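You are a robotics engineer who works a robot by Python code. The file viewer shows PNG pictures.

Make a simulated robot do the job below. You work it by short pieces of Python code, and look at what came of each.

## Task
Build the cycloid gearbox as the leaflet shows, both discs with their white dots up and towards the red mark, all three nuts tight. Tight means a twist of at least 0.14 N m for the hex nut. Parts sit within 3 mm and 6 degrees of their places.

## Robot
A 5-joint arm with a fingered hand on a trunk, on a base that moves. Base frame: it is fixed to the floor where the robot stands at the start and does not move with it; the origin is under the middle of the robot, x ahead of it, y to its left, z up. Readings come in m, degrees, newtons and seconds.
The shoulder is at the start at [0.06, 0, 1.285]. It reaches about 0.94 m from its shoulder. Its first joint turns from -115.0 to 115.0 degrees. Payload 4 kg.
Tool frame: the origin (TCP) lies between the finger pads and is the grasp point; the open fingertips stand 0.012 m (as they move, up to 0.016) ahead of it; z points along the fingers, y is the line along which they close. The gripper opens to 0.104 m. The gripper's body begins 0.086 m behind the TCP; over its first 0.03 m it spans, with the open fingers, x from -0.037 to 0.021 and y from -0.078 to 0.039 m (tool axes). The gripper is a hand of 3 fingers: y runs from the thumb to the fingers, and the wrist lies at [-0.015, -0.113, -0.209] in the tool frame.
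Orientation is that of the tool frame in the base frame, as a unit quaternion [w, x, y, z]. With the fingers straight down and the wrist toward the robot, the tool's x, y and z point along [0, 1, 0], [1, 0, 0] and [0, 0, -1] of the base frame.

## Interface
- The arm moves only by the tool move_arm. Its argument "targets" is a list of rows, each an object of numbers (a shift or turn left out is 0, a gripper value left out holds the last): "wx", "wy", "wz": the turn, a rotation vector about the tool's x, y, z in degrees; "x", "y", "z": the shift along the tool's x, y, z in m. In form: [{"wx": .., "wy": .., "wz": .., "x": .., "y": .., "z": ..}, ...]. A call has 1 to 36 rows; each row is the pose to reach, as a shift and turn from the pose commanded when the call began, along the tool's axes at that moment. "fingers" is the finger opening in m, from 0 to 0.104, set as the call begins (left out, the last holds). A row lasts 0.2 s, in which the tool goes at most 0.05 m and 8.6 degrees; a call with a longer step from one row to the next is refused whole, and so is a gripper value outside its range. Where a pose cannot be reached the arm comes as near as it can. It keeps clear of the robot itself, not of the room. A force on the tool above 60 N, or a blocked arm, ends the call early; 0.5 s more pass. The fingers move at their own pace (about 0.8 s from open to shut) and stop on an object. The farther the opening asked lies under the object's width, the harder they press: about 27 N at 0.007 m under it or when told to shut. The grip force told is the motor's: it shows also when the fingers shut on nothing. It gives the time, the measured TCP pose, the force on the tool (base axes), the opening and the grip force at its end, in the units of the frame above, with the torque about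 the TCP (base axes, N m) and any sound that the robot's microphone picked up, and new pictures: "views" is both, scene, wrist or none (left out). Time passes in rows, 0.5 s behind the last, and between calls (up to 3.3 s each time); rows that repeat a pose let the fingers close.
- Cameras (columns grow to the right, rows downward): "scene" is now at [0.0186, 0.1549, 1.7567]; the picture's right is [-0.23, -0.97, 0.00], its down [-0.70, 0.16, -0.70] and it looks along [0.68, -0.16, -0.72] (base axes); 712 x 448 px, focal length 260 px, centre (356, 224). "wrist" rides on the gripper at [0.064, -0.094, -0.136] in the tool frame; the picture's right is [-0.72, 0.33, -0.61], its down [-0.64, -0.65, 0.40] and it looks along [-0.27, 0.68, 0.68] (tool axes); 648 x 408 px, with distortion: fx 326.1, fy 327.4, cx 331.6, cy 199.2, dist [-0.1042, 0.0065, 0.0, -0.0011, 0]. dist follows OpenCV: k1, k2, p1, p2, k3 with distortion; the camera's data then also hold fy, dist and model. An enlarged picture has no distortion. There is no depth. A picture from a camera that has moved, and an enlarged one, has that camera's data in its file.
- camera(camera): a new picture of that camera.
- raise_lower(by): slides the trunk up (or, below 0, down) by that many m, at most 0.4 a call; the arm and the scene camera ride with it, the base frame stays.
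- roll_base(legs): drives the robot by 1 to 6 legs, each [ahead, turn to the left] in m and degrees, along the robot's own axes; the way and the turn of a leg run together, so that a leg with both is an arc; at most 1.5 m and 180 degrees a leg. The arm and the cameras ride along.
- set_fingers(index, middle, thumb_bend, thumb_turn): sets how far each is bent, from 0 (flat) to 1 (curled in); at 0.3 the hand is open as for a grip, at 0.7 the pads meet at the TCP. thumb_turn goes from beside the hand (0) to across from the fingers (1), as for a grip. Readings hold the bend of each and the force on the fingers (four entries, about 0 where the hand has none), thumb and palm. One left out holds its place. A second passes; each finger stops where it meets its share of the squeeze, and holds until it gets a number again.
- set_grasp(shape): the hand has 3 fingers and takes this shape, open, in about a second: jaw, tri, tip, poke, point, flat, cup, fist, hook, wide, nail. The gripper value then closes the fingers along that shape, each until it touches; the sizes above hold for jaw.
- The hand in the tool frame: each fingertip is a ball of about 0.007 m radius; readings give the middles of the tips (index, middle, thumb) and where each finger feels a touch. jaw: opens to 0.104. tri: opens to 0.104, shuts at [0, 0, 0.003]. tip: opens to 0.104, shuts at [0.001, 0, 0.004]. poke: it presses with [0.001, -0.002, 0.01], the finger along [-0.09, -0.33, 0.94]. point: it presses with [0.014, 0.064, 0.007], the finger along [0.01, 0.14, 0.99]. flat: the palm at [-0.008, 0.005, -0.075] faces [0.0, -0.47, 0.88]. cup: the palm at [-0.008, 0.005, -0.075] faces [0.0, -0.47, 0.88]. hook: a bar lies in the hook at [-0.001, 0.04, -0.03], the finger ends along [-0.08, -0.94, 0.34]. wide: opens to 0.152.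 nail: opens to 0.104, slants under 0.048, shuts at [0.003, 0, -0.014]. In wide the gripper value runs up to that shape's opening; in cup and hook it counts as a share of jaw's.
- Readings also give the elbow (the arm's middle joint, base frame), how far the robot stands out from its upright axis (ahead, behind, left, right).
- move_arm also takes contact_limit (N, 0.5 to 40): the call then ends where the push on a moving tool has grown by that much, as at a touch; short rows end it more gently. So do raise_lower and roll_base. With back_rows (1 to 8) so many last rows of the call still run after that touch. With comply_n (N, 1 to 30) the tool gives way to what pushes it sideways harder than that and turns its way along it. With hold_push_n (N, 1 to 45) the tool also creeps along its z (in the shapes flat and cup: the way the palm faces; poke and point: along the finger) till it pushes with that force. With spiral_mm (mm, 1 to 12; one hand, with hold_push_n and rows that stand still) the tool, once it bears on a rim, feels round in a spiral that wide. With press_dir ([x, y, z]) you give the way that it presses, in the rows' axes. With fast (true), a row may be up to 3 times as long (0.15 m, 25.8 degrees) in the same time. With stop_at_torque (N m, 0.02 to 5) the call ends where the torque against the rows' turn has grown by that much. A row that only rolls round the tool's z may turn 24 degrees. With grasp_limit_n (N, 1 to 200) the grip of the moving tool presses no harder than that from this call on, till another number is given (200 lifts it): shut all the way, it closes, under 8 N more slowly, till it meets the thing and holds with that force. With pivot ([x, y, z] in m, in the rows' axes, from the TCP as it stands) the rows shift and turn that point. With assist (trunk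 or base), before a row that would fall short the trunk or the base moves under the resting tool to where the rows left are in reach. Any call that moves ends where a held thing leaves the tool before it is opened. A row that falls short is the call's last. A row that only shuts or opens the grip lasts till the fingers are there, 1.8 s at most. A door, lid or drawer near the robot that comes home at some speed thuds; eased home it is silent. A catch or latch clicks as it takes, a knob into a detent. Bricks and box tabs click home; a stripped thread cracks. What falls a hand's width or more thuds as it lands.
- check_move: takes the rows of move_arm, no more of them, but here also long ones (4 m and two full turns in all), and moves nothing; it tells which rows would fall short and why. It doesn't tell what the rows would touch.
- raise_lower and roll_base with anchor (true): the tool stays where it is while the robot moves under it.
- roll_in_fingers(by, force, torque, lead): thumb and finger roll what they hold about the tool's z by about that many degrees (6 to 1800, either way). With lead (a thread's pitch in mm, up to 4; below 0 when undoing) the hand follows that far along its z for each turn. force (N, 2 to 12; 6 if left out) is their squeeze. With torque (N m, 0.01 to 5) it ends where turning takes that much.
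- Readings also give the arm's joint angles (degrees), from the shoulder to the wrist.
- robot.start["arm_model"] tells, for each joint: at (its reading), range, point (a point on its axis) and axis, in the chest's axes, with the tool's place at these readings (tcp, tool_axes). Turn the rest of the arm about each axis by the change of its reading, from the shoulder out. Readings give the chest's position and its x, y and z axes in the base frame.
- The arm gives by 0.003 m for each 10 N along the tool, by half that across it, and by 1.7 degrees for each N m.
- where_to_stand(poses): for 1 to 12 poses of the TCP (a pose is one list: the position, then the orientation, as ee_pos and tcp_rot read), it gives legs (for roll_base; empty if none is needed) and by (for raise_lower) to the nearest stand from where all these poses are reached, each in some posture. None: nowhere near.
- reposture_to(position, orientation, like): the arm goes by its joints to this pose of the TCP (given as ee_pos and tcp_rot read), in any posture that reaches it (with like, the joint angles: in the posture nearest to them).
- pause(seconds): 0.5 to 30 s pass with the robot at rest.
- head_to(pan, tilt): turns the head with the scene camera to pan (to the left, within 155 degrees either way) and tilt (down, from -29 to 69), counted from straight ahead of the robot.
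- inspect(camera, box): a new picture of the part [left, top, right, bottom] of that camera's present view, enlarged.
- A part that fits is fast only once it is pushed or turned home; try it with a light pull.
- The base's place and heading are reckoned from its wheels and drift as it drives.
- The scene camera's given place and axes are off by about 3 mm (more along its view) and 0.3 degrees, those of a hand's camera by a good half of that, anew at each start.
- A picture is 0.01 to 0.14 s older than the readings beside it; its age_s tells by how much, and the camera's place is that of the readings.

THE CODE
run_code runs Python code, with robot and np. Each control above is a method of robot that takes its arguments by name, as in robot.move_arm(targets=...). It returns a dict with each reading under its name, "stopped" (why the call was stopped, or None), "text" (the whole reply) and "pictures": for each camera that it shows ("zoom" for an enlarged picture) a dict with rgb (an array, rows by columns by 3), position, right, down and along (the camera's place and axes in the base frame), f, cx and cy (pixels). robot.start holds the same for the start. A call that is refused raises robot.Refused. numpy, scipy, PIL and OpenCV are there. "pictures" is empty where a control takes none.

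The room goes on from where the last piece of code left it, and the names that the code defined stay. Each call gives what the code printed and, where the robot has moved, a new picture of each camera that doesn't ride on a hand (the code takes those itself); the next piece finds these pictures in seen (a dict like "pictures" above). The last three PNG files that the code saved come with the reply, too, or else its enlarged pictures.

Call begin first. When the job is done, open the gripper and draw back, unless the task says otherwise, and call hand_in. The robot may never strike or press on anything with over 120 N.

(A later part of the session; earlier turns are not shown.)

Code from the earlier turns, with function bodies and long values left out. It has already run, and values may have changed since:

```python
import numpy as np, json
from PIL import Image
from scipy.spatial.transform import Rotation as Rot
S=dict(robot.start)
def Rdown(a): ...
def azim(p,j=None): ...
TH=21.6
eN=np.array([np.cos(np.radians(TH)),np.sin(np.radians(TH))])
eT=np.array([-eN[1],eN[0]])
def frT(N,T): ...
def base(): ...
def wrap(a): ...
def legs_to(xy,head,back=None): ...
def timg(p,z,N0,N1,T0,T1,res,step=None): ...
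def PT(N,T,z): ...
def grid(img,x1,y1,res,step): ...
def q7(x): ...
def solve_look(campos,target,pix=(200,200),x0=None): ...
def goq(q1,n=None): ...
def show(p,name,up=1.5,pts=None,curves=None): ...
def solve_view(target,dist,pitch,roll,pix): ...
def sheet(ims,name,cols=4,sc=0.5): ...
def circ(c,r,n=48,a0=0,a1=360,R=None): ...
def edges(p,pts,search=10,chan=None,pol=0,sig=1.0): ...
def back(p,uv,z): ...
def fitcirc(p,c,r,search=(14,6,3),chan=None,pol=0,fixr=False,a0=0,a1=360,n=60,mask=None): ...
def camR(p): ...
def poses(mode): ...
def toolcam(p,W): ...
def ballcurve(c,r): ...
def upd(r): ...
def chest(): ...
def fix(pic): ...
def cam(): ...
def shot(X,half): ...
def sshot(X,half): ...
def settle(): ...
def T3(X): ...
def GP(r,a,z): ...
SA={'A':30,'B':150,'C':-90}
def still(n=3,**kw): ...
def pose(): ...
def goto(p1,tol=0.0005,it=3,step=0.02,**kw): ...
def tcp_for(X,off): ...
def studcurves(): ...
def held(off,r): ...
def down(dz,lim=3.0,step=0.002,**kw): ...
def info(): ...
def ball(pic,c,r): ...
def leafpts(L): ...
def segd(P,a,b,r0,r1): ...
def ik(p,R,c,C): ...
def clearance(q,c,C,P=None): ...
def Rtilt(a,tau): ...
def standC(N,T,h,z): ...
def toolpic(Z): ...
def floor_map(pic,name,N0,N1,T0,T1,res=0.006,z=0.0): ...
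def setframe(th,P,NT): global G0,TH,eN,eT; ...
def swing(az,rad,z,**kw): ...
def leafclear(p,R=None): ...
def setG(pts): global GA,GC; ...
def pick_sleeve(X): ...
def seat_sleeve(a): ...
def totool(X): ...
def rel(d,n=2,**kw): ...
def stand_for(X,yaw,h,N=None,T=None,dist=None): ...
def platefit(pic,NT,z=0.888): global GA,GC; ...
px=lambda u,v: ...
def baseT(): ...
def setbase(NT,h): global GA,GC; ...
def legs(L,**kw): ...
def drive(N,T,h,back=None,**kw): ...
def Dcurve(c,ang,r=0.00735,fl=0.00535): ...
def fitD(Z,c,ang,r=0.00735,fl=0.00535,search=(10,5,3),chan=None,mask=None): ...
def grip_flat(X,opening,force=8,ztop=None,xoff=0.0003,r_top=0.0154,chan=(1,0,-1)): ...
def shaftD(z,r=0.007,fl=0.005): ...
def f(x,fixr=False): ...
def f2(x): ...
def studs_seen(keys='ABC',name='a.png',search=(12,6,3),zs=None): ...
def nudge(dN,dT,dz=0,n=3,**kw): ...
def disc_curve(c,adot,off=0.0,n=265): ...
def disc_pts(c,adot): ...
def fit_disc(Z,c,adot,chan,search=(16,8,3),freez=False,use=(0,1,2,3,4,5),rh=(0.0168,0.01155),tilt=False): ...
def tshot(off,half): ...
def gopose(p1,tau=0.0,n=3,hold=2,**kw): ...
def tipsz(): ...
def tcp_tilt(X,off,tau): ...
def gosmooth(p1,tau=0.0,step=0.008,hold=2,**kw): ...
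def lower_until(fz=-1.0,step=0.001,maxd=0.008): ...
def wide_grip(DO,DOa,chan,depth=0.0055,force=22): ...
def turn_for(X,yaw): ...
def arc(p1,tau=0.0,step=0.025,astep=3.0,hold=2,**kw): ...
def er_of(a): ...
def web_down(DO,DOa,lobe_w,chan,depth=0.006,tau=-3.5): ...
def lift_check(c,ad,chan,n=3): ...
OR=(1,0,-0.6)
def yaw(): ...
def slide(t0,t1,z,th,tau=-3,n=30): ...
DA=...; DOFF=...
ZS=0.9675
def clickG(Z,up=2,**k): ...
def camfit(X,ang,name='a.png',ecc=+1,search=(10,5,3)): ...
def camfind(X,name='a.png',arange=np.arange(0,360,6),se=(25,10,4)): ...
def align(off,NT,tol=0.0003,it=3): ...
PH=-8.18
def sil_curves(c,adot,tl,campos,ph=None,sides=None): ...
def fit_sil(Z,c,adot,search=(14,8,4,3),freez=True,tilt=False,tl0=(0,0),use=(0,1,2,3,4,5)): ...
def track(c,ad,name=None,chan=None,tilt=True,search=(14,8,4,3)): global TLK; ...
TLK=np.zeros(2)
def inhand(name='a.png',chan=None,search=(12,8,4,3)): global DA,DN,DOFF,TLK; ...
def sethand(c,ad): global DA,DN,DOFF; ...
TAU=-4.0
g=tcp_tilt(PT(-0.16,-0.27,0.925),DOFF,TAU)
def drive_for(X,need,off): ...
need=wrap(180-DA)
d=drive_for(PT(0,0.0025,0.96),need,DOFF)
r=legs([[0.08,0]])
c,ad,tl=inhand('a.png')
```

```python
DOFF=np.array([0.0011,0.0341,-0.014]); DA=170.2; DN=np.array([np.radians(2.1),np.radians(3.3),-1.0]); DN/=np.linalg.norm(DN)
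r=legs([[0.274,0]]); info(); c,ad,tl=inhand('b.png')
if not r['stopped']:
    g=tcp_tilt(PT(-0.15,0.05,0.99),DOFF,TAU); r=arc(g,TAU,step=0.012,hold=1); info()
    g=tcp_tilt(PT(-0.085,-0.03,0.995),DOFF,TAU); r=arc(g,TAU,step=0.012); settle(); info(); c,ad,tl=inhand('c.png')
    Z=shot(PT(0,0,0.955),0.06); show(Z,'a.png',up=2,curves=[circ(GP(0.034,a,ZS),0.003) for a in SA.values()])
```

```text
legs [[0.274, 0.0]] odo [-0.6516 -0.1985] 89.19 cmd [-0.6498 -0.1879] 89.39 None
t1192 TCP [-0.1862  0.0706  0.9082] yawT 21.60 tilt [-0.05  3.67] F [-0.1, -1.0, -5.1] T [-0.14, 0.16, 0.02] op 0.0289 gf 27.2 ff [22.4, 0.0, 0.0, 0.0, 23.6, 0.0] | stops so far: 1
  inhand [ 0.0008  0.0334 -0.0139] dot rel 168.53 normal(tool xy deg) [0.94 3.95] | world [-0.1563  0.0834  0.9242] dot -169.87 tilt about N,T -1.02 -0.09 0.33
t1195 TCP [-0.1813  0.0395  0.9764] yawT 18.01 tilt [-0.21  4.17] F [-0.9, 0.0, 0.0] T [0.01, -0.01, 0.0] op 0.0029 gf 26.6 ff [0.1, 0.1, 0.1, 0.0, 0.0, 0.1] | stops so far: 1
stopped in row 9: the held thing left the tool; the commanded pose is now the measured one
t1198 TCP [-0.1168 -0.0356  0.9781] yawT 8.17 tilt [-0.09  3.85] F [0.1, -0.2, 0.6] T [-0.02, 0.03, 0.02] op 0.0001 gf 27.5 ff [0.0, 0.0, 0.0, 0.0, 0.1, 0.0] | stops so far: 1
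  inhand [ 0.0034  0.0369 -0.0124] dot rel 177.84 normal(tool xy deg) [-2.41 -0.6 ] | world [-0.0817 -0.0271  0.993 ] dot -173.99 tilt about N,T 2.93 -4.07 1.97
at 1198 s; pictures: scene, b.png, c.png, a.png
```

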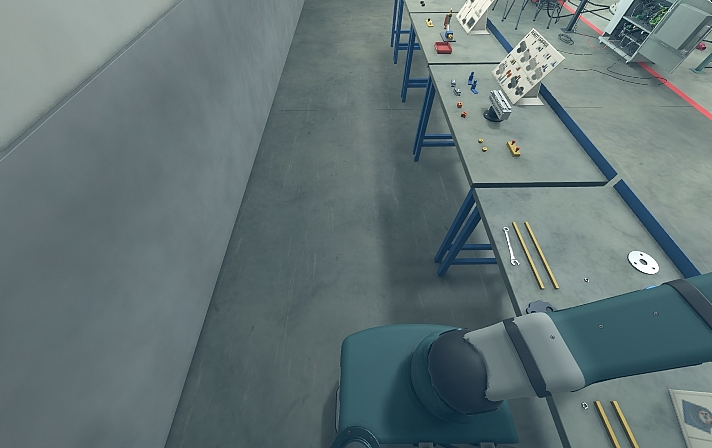

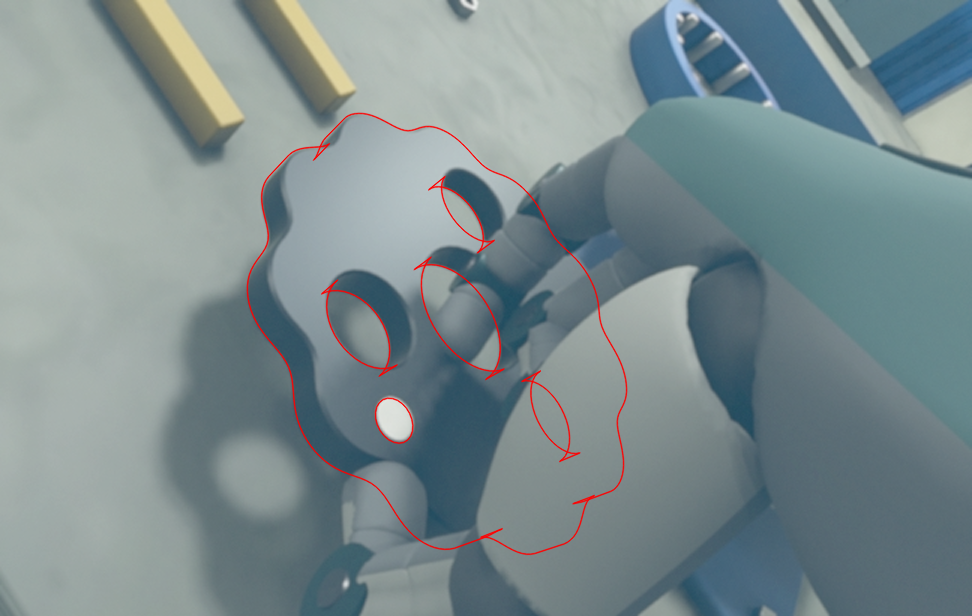

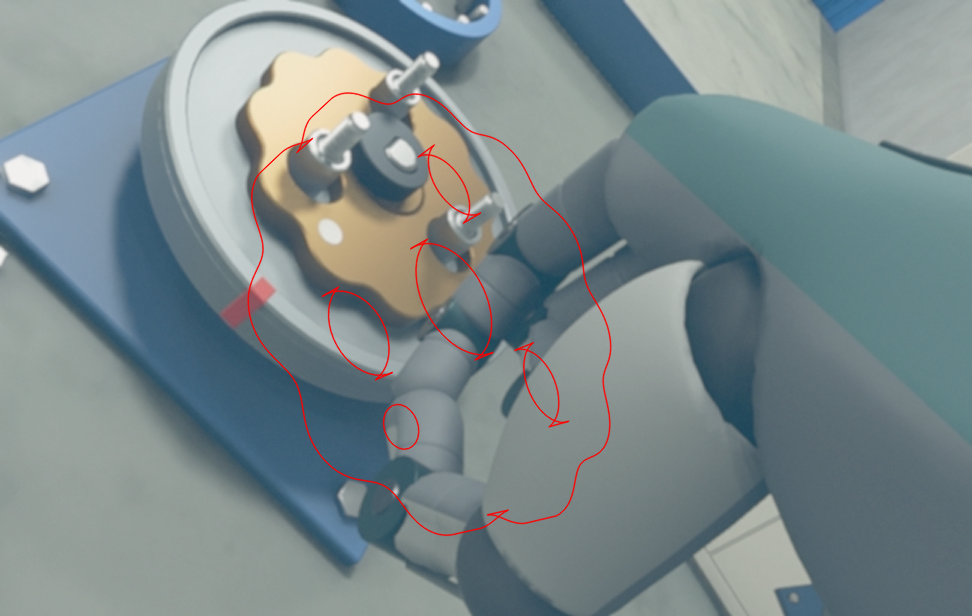

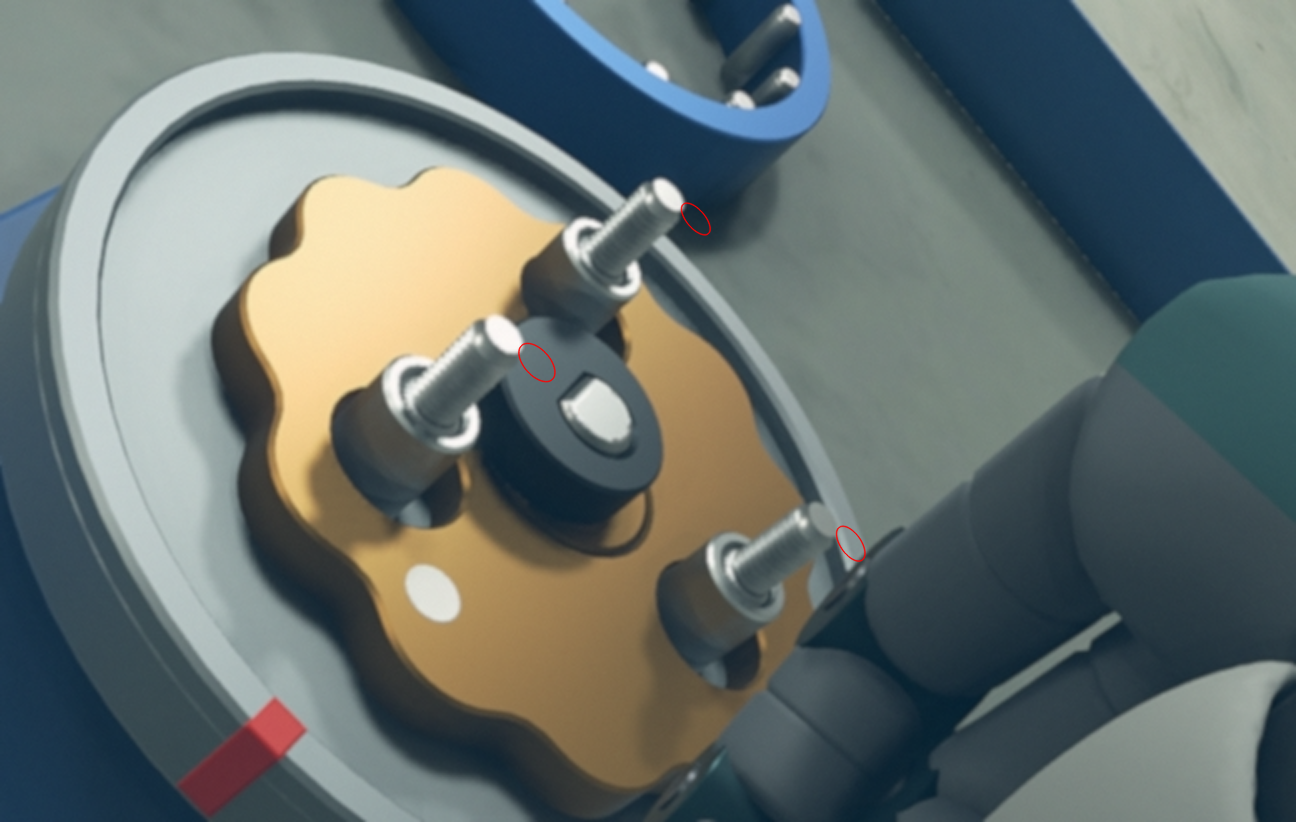

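```python
print(S['text'][-300:])
clickG(Z,A=(664,197),B=(503,336),C=(820,522))
still(3,fingers=0.047)
arc(PT(-0.14,0.07,1.02)); settle(); info()
W=cam(); show(W,'a.png'); Z=shot(PT(-0.16,0.08,0.89),0.1); Image.fromarray(timg(Z,0.89,-0.27,-0.04,-0.04,0.2,0.0003,0.02)).save('b.png')
```

```text
k travel left (down, up): [-0.832, 0.158]
robot x, y, heading: [-0.7226, -0.5347, 101.2]
stands out: [0.286, 0.286, 0.326, 0.577]
chest position: [-0.7223, -0.5385, 1.318]
chest axes: [[-0.1998, 0.9798, 0.0], [-0.9798, -0.1998, 0.0001], [0.0001, 0.0, 1.0]]
head pan, tilt: [0.0, 55.0]
stops so far: 1
shift mm [-3.65  5.13] dth 0.10 scale 0.9854
t1202 TCP [-0.141   0.0705  1.0201] yawT 19.92 tilt [0.22 0.01] F [0.3, 0.2, 0.2] T [-0.05, 0.04, 0.01] op 0.0475 gf 0.1 ff [0.0, 0.0, 0.1, 0.0, 0.1, 0.1] | stops so far: 1
at 1202 s; pictures: scene, a.png, b.png
```

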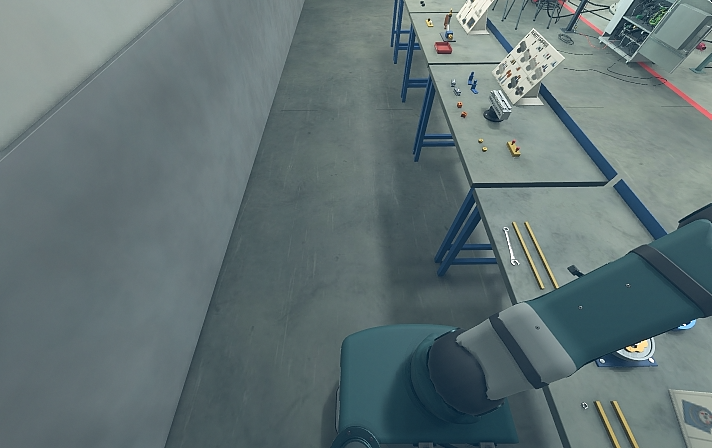

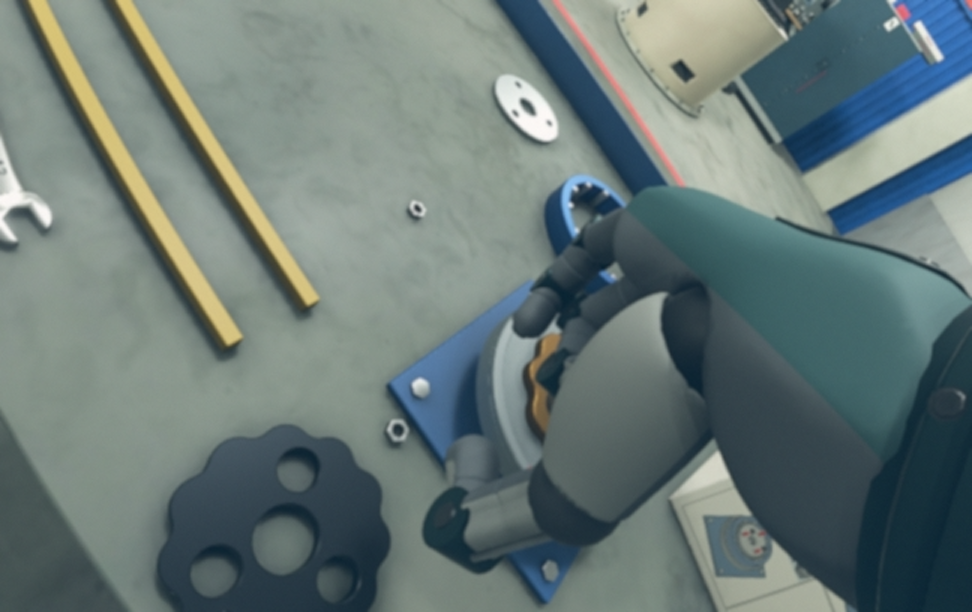

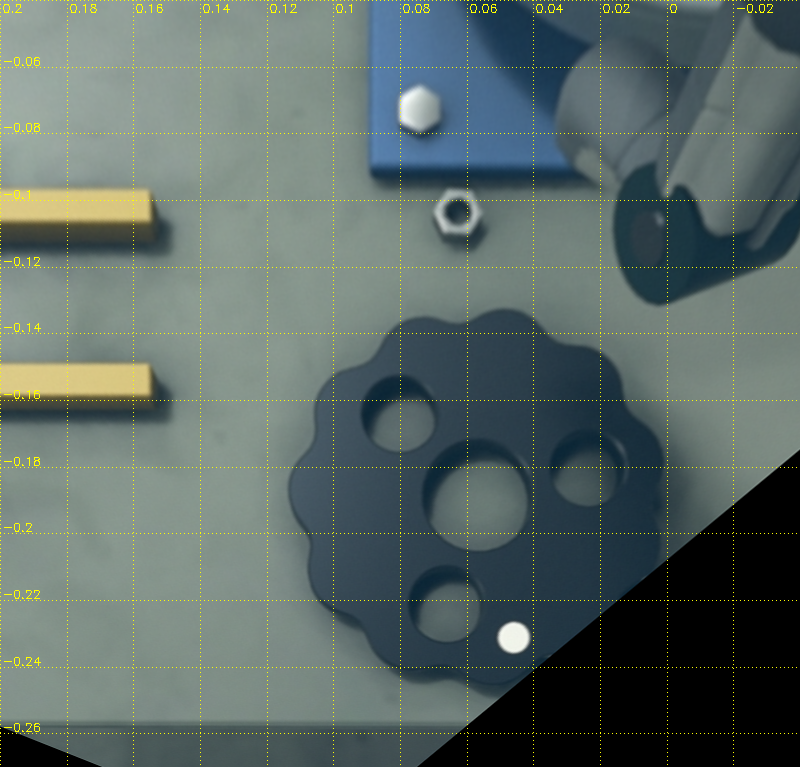

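```python
TLK=np.zeros(2)
arc(PT(-0.19,0.05,0.98)); settle()
DO,DOa=track(PT(-0.188,0.057,0.890),TH-165.7,'b.png',tilt=False,search=(20,12,6,3))
lobe=DOa+PH+6*32.727; web=DO-0.0343*er_of(lobe); print('lobe',wrap(lobe-TH),'yaw',wrap(azim(web)-TH),baseT())
# plan
for Tr in (0.21,0.23,0.25,0.27):
    X=PT(-0.128,Tr,0.9); g=tcp_for(X,[0.001,0.034,0]); psi2=wrap(azim(g)-TH); psi3=psi2-16.36
    print(Tr,psi2,psi3,drive_for(X,psi3,[0,-0.0355,0]),drive_for(PT(0,0.0025,0.95),-8.18,[0,-0.0355,0]))
```

```text
disc [0.0064 0.0042 0.0885] [-0.1879  0.0575  0.8905] -166.01 0.2 tilt N,T 0.0 0.0
lobe 22.16804148758922 yaw 20.483813089883768 (array([-0.64871397, -0.19158702]), np.float64(89.29112424586532))
0.21 31.81971003459114 15.45971003459114 0.18300000000000072 0.21200000000000074
0.23 33.358320188649486 16.998320188649487 0.18800000000000072 0.21200000000000074
0.25 34.84341890972155 18.48341890972155 0.19300000000000073 0.21200000000000074
0.27 36.2759063054838 19.9159063054838 0.19800000000000073 0.21200000000000074
at 1204 s; pictures: scene, b.png
```

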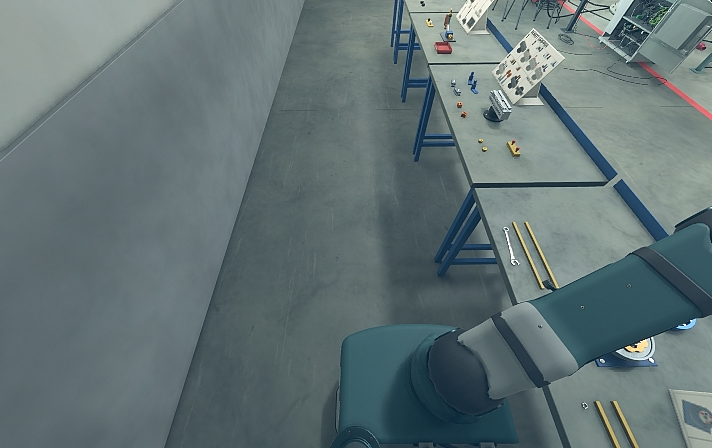

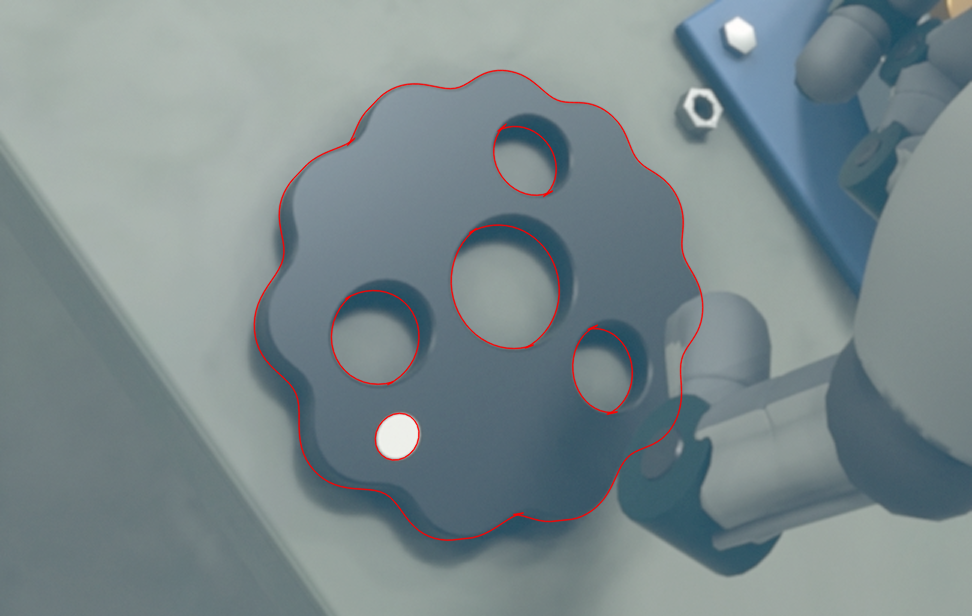

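```python
def nail_web(DO,DOa,lobe):
    global TLK
    web=DO-0.0343*er_of(lobe)
    still(4,fingers=0.046); ft=np.array(S['fingertips']); mid=(ft[0]+ft[2])/2+[0.0002,0,0]
    g=tcp_for(np.r_[web[:2],0.903],mid)
    goto(g+[0,0,0.02],it=1); goto(g,it=2); settle(); info()
    c,ad=track(DO,DOa,'b.png',tilt=False,search=(8,4,3)); t=totool(c-0.0343*er_of(lobe)); print(t.round(4),mid)
    rel([t[0]-mid[0],t[1]-mid[1],0],3)
    r=down(0.022,lim=2,step=0.001); info(); print(tipsz())
    if tipsz()[0]>0.8895: return c,ad,False
    r=upd(robot.move_arm(targets=[dict(x=0.0)]*4,hold_push_n=4))
    r=upd(robot.move_arm(targets=[dict(x=0.0)]*10,fingers=0.0,grasp_limit_n=27,hold_push_n=4)); info(); print(S['fingertips'],tipsz())
    TLK=np.zeros(2); c,ad=track(c,ad,None)
    for k in range(3):
        r=upd(robot.move_arm(targets=[dict(z=-0.001),dict(z=-0.0025)]+[dict(z=-0.004)]*2)); info(); print(S['fingertips'])
        c,ad=track(c+[0,0,0.0025],ad,'a.png')
        if r['stopped']: return c,ad,False
    return c,ad,True
c,ad,ok=nail_web(DO,DOa,lobe); print(ok)
```

```text
t1210 TCP [-0.2201  0.0438  0.8885] yawT 20.30 tilt [ 0.05 -0.01] F [0.6, -0.3, -0.2] T [0.03, -0.01, 0.04] op 0.0442 gf 0.1 ff [0.0, 0.1, 0.0, 0.1, 0.1, 0.2] | stops so far: 1
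   disc [ 0.0025  0.0338 -0.0015] [-0.1893  0.0579  0.89  ] -165.83 0.59 tilt N,T 0.0 0.0
[ 0.0014 -0.0005 -0.0015] [ 0.00075 -0.0003  -0.0142 ]
t1214 TCP [-0.2195  0.0442  0.8739] yawT 20.30 tilt [0.08 0.04] F [0.3, -0.1, 1.8] T [-0.04, 0.01, 0.01] op 0.0457 gf 0.0 ff [0.0, 0.0, 0.1, 0.0, 1.1, 0.0] | stops so far: 1
stopped in row 16: touch
[0.8885, 0.9214, 0.8885]
t1218 TCP [-0.2197  0.0439  0.8735] yawT 20.31 tilt [ 0.07 -0.09] F [-0.6, 1.3, 3.9] T [-0.09, 0.03, -0.01] op 0.0313 gf 26.8 ff [23.7, 0.0, 0.0, 0.0, 29.2, 0.0] | stops so far: 1
[[0.0035, 0.0223, -0.0143], [-0.0075, -0.0024, -0.0577], [0.0026, -0.0239, -0.0156]] [0.8877, 0.9312, 0.8891]
   disc [ 0.003   0.0334 -0.0177] [-0.1893  0.0583  0.8911] -167.25 0.68 tilt N,T 0.1 0.08
t1218 TCP [-0.2196  0.0438  0.8735] yawT 20.29 tilt [ 0.06 -0.14] F [0.5, -0.3, -3.4] T [-0.05, 0.02, 0.0] op 0.0301 gf 26.9 ff [22.2, 0.0, 0.0, 0.0, 23.7, 0.1] | stops so far: 1
[[0.0035, 0.0223, -0.0143], [-0.0074, -0.0011, -0.0587], [0.0014, -0.0246, -0.0152]]
   disc [ 0.0019  0.0332 -0.0156] [-0.1891  0.0571  0.8891] -169.13 0.98 tilt N,T -3.22 2.13
t1219 TCP [-0.2198  0.0426  0.8766] yawT 20.36 tilt [ 0.02 -0.21] F [0.6, 0.9, -5.9] T [-0.05, 0.13, 0.03] op 0.0298 gf 26.5 ff [22.0, 0.0, 0.1, 0.0, 22.4, 0.0] | stops so far: 1
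[[0.0038, 0.0219, -0.0127], [-0.0074, -0.0011, -0.0587], [0.0013, -0.0244, -0.014]]
   disc [ 0.0035  0.0334 -0.0161] [-0.1897  0.0575  0.8926] -167.0 1.05 tilt N,T -0.65 1.79
t1220 TCP [-0.2194  0.0435  0.8803] yawT 20.30 tilt [ 0.07 -0.33] F [-0.4, 0.2, -5.4] T [-0.12, 0.16, -0.01] op 0.0293 gf 27.5 ff [23.1, 0.1, 0.0, 0.0, 23.5, 0.1] | stops so far: 1
[[0.0035, 0.0234, -0.0127], [-0.0074, -0.0011, -0.0587], [0.0039, -0.0241, -0.0154]]
   disc [ 0.0029  0.0343 -0.0141] [-0.1881  0.0581  0.8942] -169.05 0.46 tilt N,T -0.78 3.98
True
at 1220 s; pictures: scene, b.png, a.png
```

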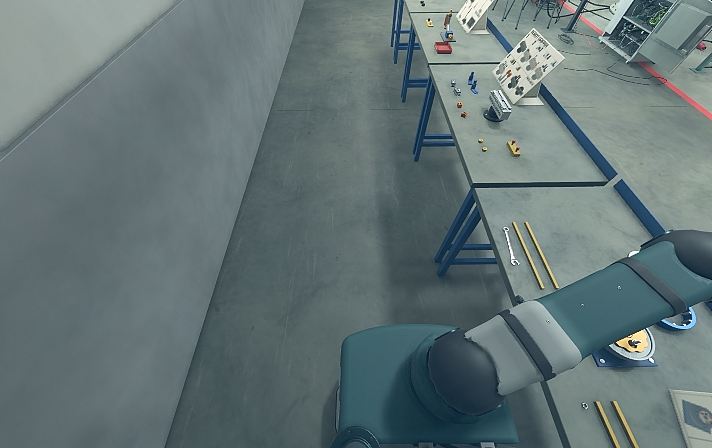

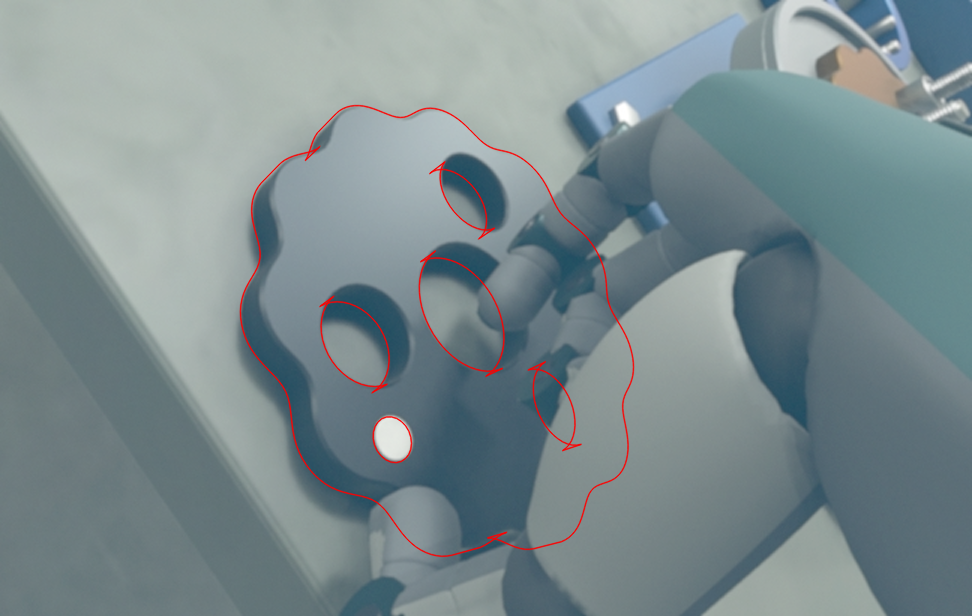

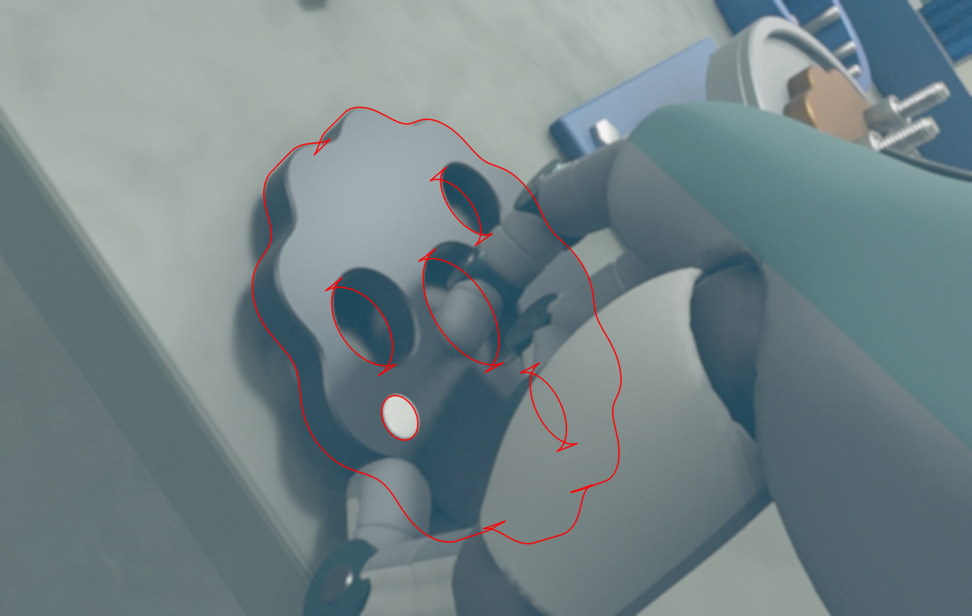

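```python
sethand(c,ad); TAU=-4.5
g=tcp_tilt(PT(-0.175,0.08,0.913),DOFF,TAU); r=arc(g,TAU,step=0.005,hold=0); info()
if not r['stopped']:
    g=tcp_tilt(PT(-0.131,0.23,0.911),DOFF,TAU); r=arc(g,TAU,step=0.01,hold=1); info()
if not r['stopped']:
    r=down(0.014,lim=4,step=0.0015); info(); lower_until(-0.8)
    c,ad,tl=inhand('b.png')
```

```text
t1222 TCP [-0.2044  0.0643  0.9   ] yawT 22.18 tilt [-0.14  4.86] F [0.6, 0.1, -5.1] T [-0.11, 0.15, -0.02] op 0.0298 gf 26.9 ff [22.8, 0.0, 0.1, 0.0, 23.4, 0.0] | stops so far: 1
t1227 TCP [-0.1584  0.2103  0.8938] yawT 33.69 tilt [-0.11  4.38] F [-0.1, -0.1, -6.3] T [-0.15, 0.12, -0.01] op 0.0293 gf 26.8 ff [23.0, 0.0, 0.0, 0.0, 23.9, 0.1] | stops so far: 1
t1229 TCP [-0.1572  0.2109  0.8865] yawT 33.57 tilt [-0.07  4.35] F [-0.5, 0.6, -4.6] T [-0.15, 0.13, 0.02] op 0.029 gf 26.6 ff [23.3, 0.1, 0.1, 0.1, 24.0, 0.1] | stops so far: 1
stopped in row 7: touch
t1230 TCP [-0.1589  0.2105  0.887 ] yawT 33.51 tilt [-0.01  4.4 ] F [0.0, 0.9, -0.5] T [-0.13, 0.13, -0.04] op 0.0294 gf 27.1 ff [24.6, 0.0, 0.0, 0.1, 24.2, 0.1] | stops so far: 1
  inhand [ 0.0014  0.0343 -0.0136] dot rel 169.51 normal(tool xy deg) [0.74 3.57] | world [-0.1321  0.2299  0.9032] dot -156.98 tilt about N,T -0.16 -1.1 0.57
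at 1230 s; pictures: scene, b.png
```

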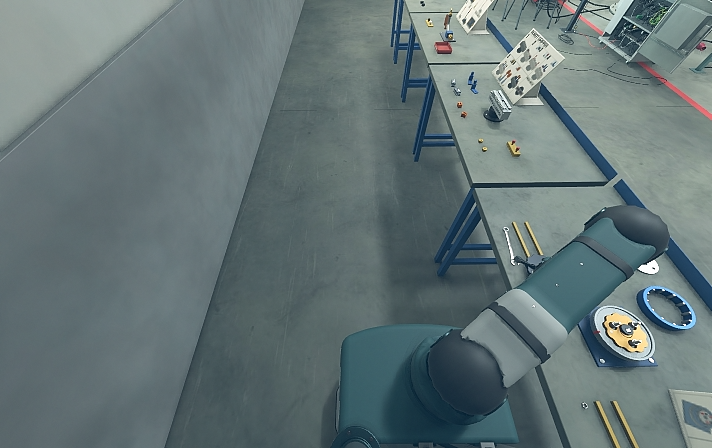

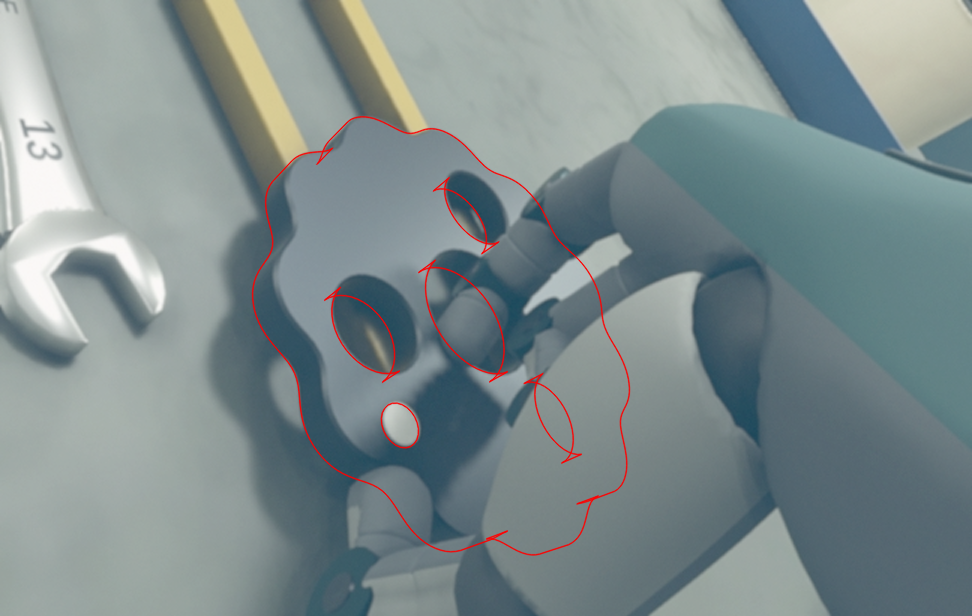

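```python
still(5,fingers=0.046); info(); r=down(-0.03,lim=4,step=0.004)
p,R=pose(); arc(PT(-0.12,0.22,0.99)); upd(robot.set_grasp(shape='tri')); still(3,fingers=0.06)
TLK=np.zeros(2); DO,DOa=track(c,ad,'b.png',tilt=False)
DT=T3(DO); DTa=wrap(DOa-TH); val=wrap(DTa+PH+5.5*32.727); print('valley',val)
d1=drive_for(DO,val,[0,-0.0355,0]); d2=drive_for(PT(0,0.0025,0.95),wrap(val+180-DTa),[0,-0.0355,0]); print(d1,d2)
```

```text
t1232 TCP [-0.1584  0.2104  0.8864] yawT 33.57 tilt [-0.07  4.37] F [-1.3, -0.8, -0.5] T [-0.02, 0.02, -0.01] op 0.0443 gf 0.1 ff [0.0, 0.0, 0.1, 0.0, 0.0, 0.1] | stops so far: 1
   disc [ 0.0146 -0.0055  0.0877] [-0.1322  0.2296  0.9021] -156.33 0.25 tilt N,T 0.0 0.0
valley 15.487635078477751
0.20400000000000074 0.21200000000000074
at 1238 s; pictures: scene, b.png
```

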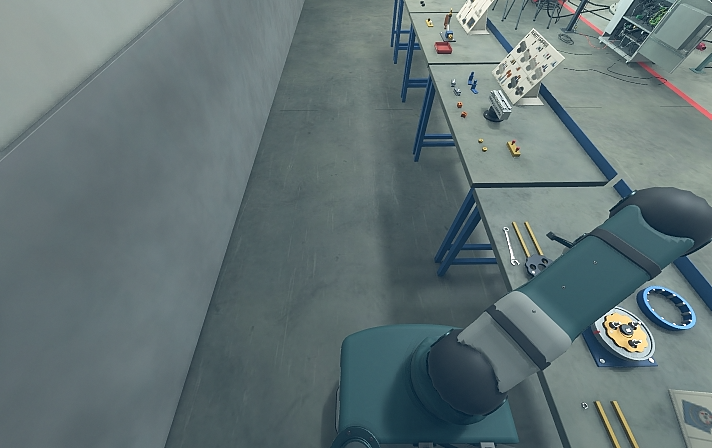

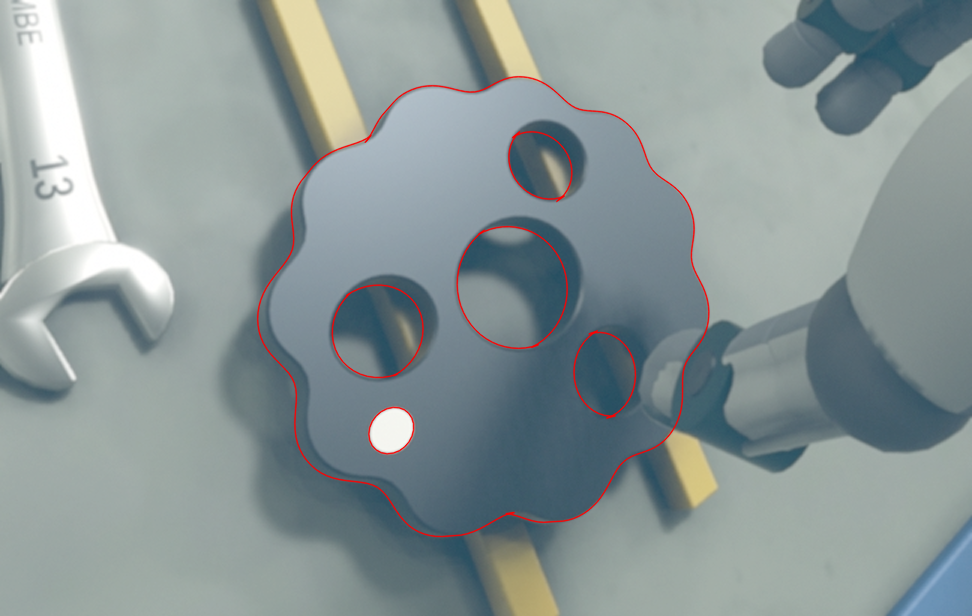

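```python
arc(PT(-0.12,0.1,1.03)); legs([[0.212,0]])
arc(PT(0.01,0.0,1.03)); settle(); info(); print(S['joint angles'])
Z=shot(PT(0,0,0.955),0.06); show(Z,'a.png',up=2,curves=[circ(GP(0.034,a,ZS),0.003) for a in SA.values()])
```

```text
legs [[0.212, 0.0]] odo [-0.6461  0.0161] 89.24 cmd [-0.6467  0.0197] 89.29 None
t1247 TCP [9.1000e-03 5.0000e-04 1.0294e+00] yawT -8.25 tilt [-0.07 -0.16] F [-0.3, -0.9, -1.0] T [0.01, -0.02, -0.02] op 0.0602 gf 0.1 ff [0.1, 0.0, 0.1, 0.1, 0.0, 0.1] | stops so far: 1
[97.6, 53.4, 0.0, 87.5, 0.0, 2.2, -0.1]
at 1247 s; pictures: scene, a.png
```

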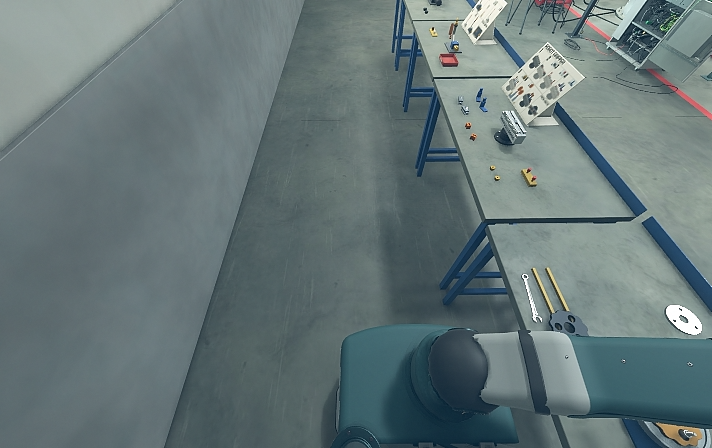

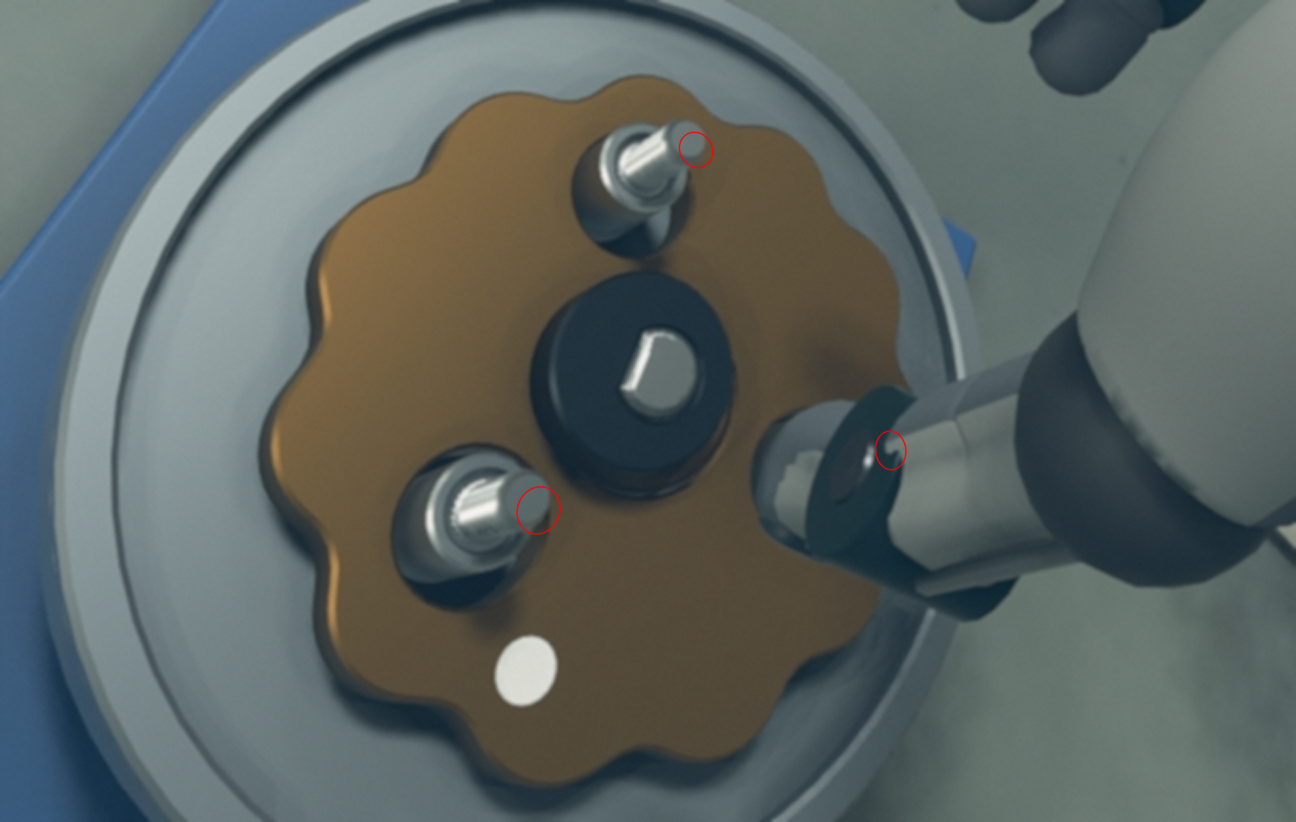

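```python
clickG(Z,A=(688,139),B=(528,496))
arc(PT(0.035,-0.003,0.995),-1); settle()
o=studs_seen('AB','c.png',search=(16,8,3)); setG(o)
OC,OCa=fit_disc(shot(PT(0,-0.0025,0.94),0.07),PT(0,-0.0025,0.9404),TH+179,OR,search=(10,5,3),freez=True,use=(1,2,3,4,5))[:2]; print('orange',T3(OC),wrap(OCa-TH))
arc(PT(-0.05,0.12,1.02)); arc(PT(-0.11,0.225,0.985)); settle()
DO,DOa=track(PT(*DT),TH+DTa,'b.png',tilt=False,search=(20,10,5,3)); val=DOa+PH+5.5*32.727; print('valley',wrap(val-TH),'yaw',wrap(azim(DO+0.0355*er_of(val))-TH))
c,ad,r=web_down(DO,DOa,azim(DO),None,depth=0.0095,tau=-7)
Z=shot(c,0.06); show(Z,'a.png')
```

```text
shift mm [0.5  2.32] dth -0.17 scale 0.9979
A dN,dT mm [0.29 0.82] res 0.051
B dN,dT mm [0.11 0.62] res 0.033
shift mm [0.1  0.75] dth 0.19 scale 1.0031
orange [-0.0011 -0.0022  0.9415] 178.8760211864968
   disc [ 0.0102 -0.0204  0.0823] [-0.1337  0.2304  0.9023] -156.36 0.18 tilt N,T 0.0 0.0
valley 15.462625590300064 yaw 14.884796588629314
[[0.0091, 0.0313, 0.004], [-0.0089, 0.0307, 0.004], [0.0007, -0.0326, 0.0033]]
   disc [ 0.0004 -0.0366  0.0171] [-0.1338  0.2305  0.9026] -156.29 0.21 tilt N,T 0.2 0.19
corr [ 0.0006 -0.0001 -0.0142]
t1263 TCP [-0.0999  0.239   0.9011] yawT 14.92 tilt [-0.06  7.15] F [-0.5, -0.6, -0.7] T [0.0, -0.01, 0.03] op 0.049 gf 0.0 ff [0.0, 0.1, 0.0, 0.1, 0.0, 0.0] | stops so far: 1
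[0.9011, 0.901, 0.8938] 0.902571882139545
at 1263 s; pictures: scene, c.png, b.png, a.png
```

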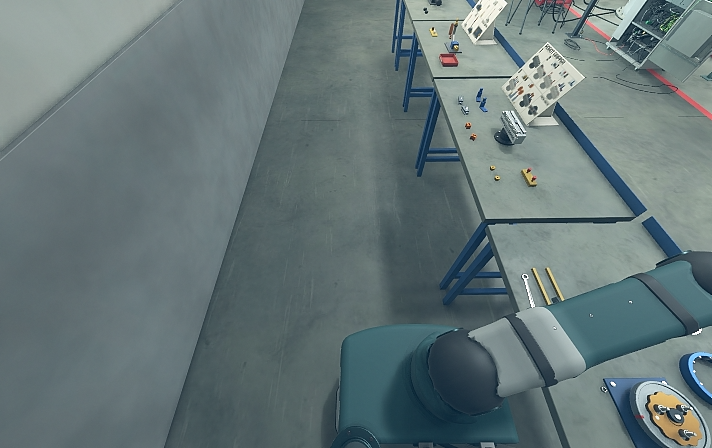

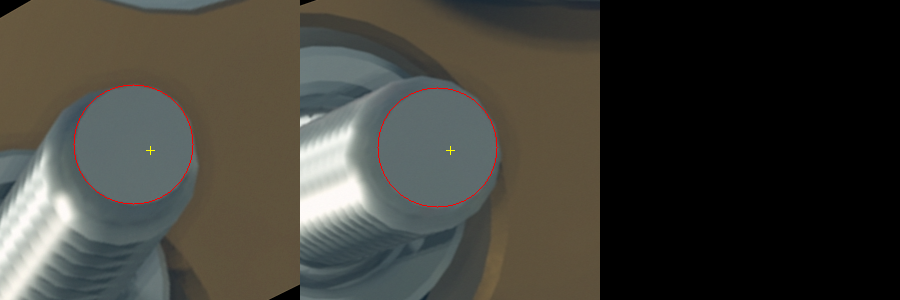

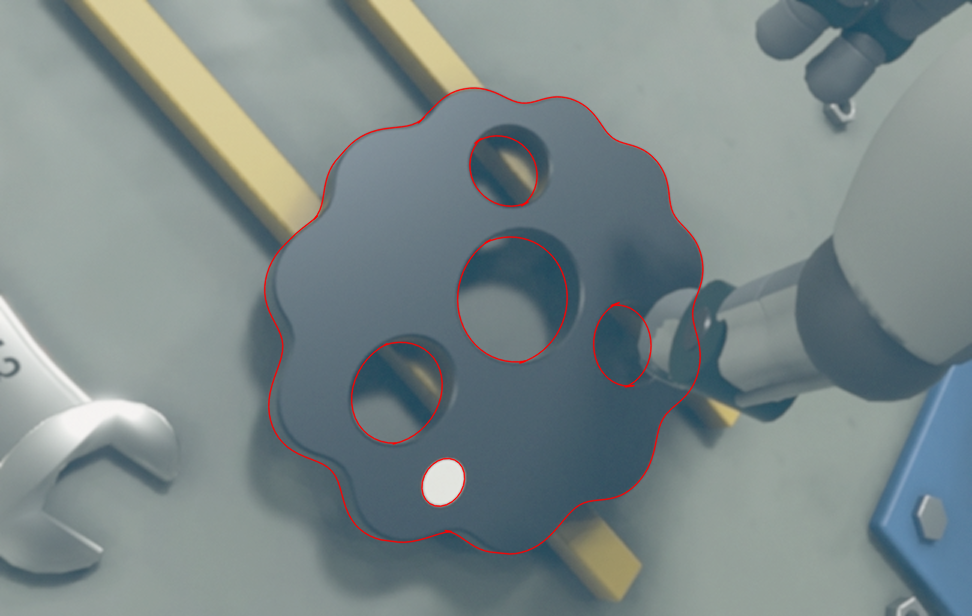

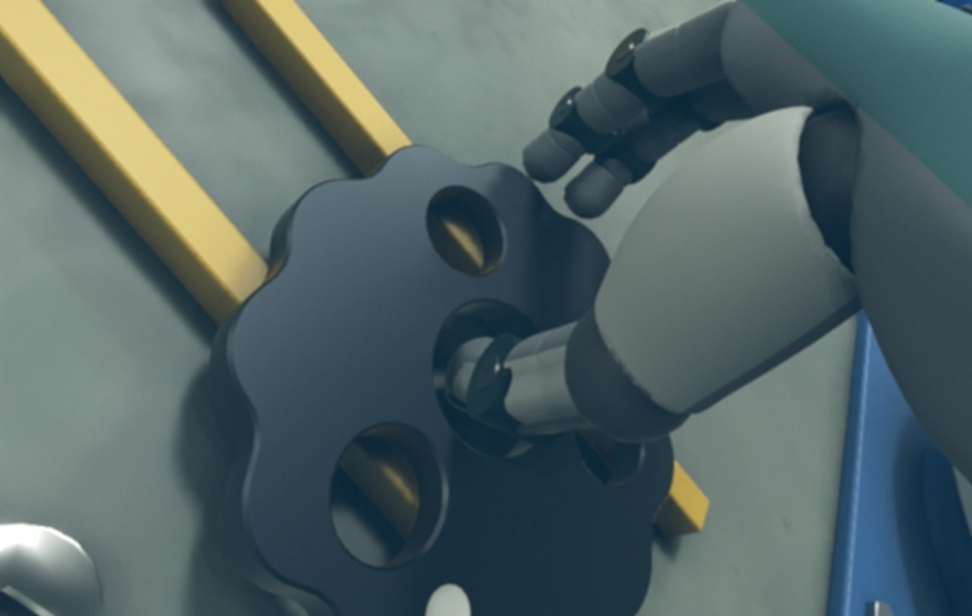

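```python
r=still(8,fingers=0.0,grasp_limit_n=200); info(); print(S['fingertips'],S.get('touch'),tipsz()); c,ad=track(c,ad,'b.png')
c,ad=lift_check(c,ad,None,n=3); sethand(c,ad); c,ad,tl=inhand('a.png'); print(tipsz())
```

```text
t1266 TCP [-0.1     0.239   0.9008] yawT 14.88 tilt [-0.    6.96] F [0.8, 0.7, -0.1] T [-0.01, 0.06, -0.02] op 0.0306 gf 27.3 ff [13.8, 13.2, 0.1, 0.0, 25.5, 0.0] | stops so far: 1
[[0.0095, 0.0227, 0.0029], [-0.0084, 0.0241, 0.0046], [0.0003, -0.0244, 0.0027]] [[0.0104, 0.0187, 0.0035], [-0.0089, 0.0199, 0.0023], [0.0002, -0.0189, 0.0025]] [0.9007, 0.8992, 0.8952]
   disc [ 0.0006 -0.0349 -0.0057] [-0.1343  0.2305  0.9022] -155.58 0.28 tilt N,T 0.1 0.1
t1267 TCP [-0.0998  0.2385  0.9037] yawT 14.79 tilt [0.01 7.13] F [-0.5, 0.6, -2.5] T [0.04, -0.01, 0.0] op 0.0299 gf 27.1 ff [12.8, 11.8, 0.0, 0.0, 25.3, 0.1] | stops so far: 1
[[0.0095, 0.0227, 0.0029], [-0.0089, 0.0241, 0.0027], [0.0003, -0.0244, 0.0027]] [[0.0104, 0.0192, 0.0046], [-0.0097, 0.0189, 0.0032], [-0.0003, -0.0203, 0.0031]]
   disc [ 0.0006 -0.0358 -0.0043] [-0.1349  0.2299  0.9036] -155.65 0.27 tilt N,T 0.15 -1.66
t1268 TCP [-0.1001  0.2396  0.9061] yawT 14.92 tilt [-0.04  7.24] F [0.3, 0.2, -5.7] T [0.08, -0.16, 0.02] op 0.028 gf 26.4 ff [12.2, 11.4, 0.0, 0.1, 24.8, 0.0] | stops so far: 1
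[[0.0086, 0.0227, 0.0041], [-0.0082, 0.023, 0.0026], [0.0011, -0.025, 0.003]] [[0.0098, 0.0181, 0.0043], [-0.0089, 0.0185, 0.0027], [-0.0002, -0.0198, 0.0027]]
   disc [ 0.0007 -0.037  -0.0025] [-0.1361  0.2308  0.9039] -155.66 0.31 tilt N,T 0.1 -4.0
t1269 TCP [-0.0988  0.2397  0.9114] yawT 14.92 tilt [-0.06  7.42] F [-0.2, 0.1, -5.8] T [0.07, -0.2, 0.01] op 0.0275 gf 26.7 ff [12.2, 11.3, 0.0, 0.0, 24.5, 0.0] | stops so far: 1
[[0.0086, 0.0204, 0.004], [-0.0082, 0.023, 0.0026], [0.0011, -0.025, 0.003]] [[0.0101, 0.0167, 0.0036], [-0.009, 0.0181, 0.0019], [0.0005, -0.0206, 0.0028]]
   disc [ 0.0008 -0.0373 -0.001 ] [-0.1349  0.231   0.9076] -155.87 0.2 tilt N,T 0.37 -5.77
  inhand [ 0.0008 -0.0373 -0.001 ] dot rel -170.78 normal(tool xy deg) [1.05 1.75] | world [-0.1348  0.231   0.9076] dot -155.86 tilt about N,T 0.39 -5.79 0.2
[0.91, 0.9118, 0.9052]
at 1269 s; pictures: scene, b.png, a.png
```

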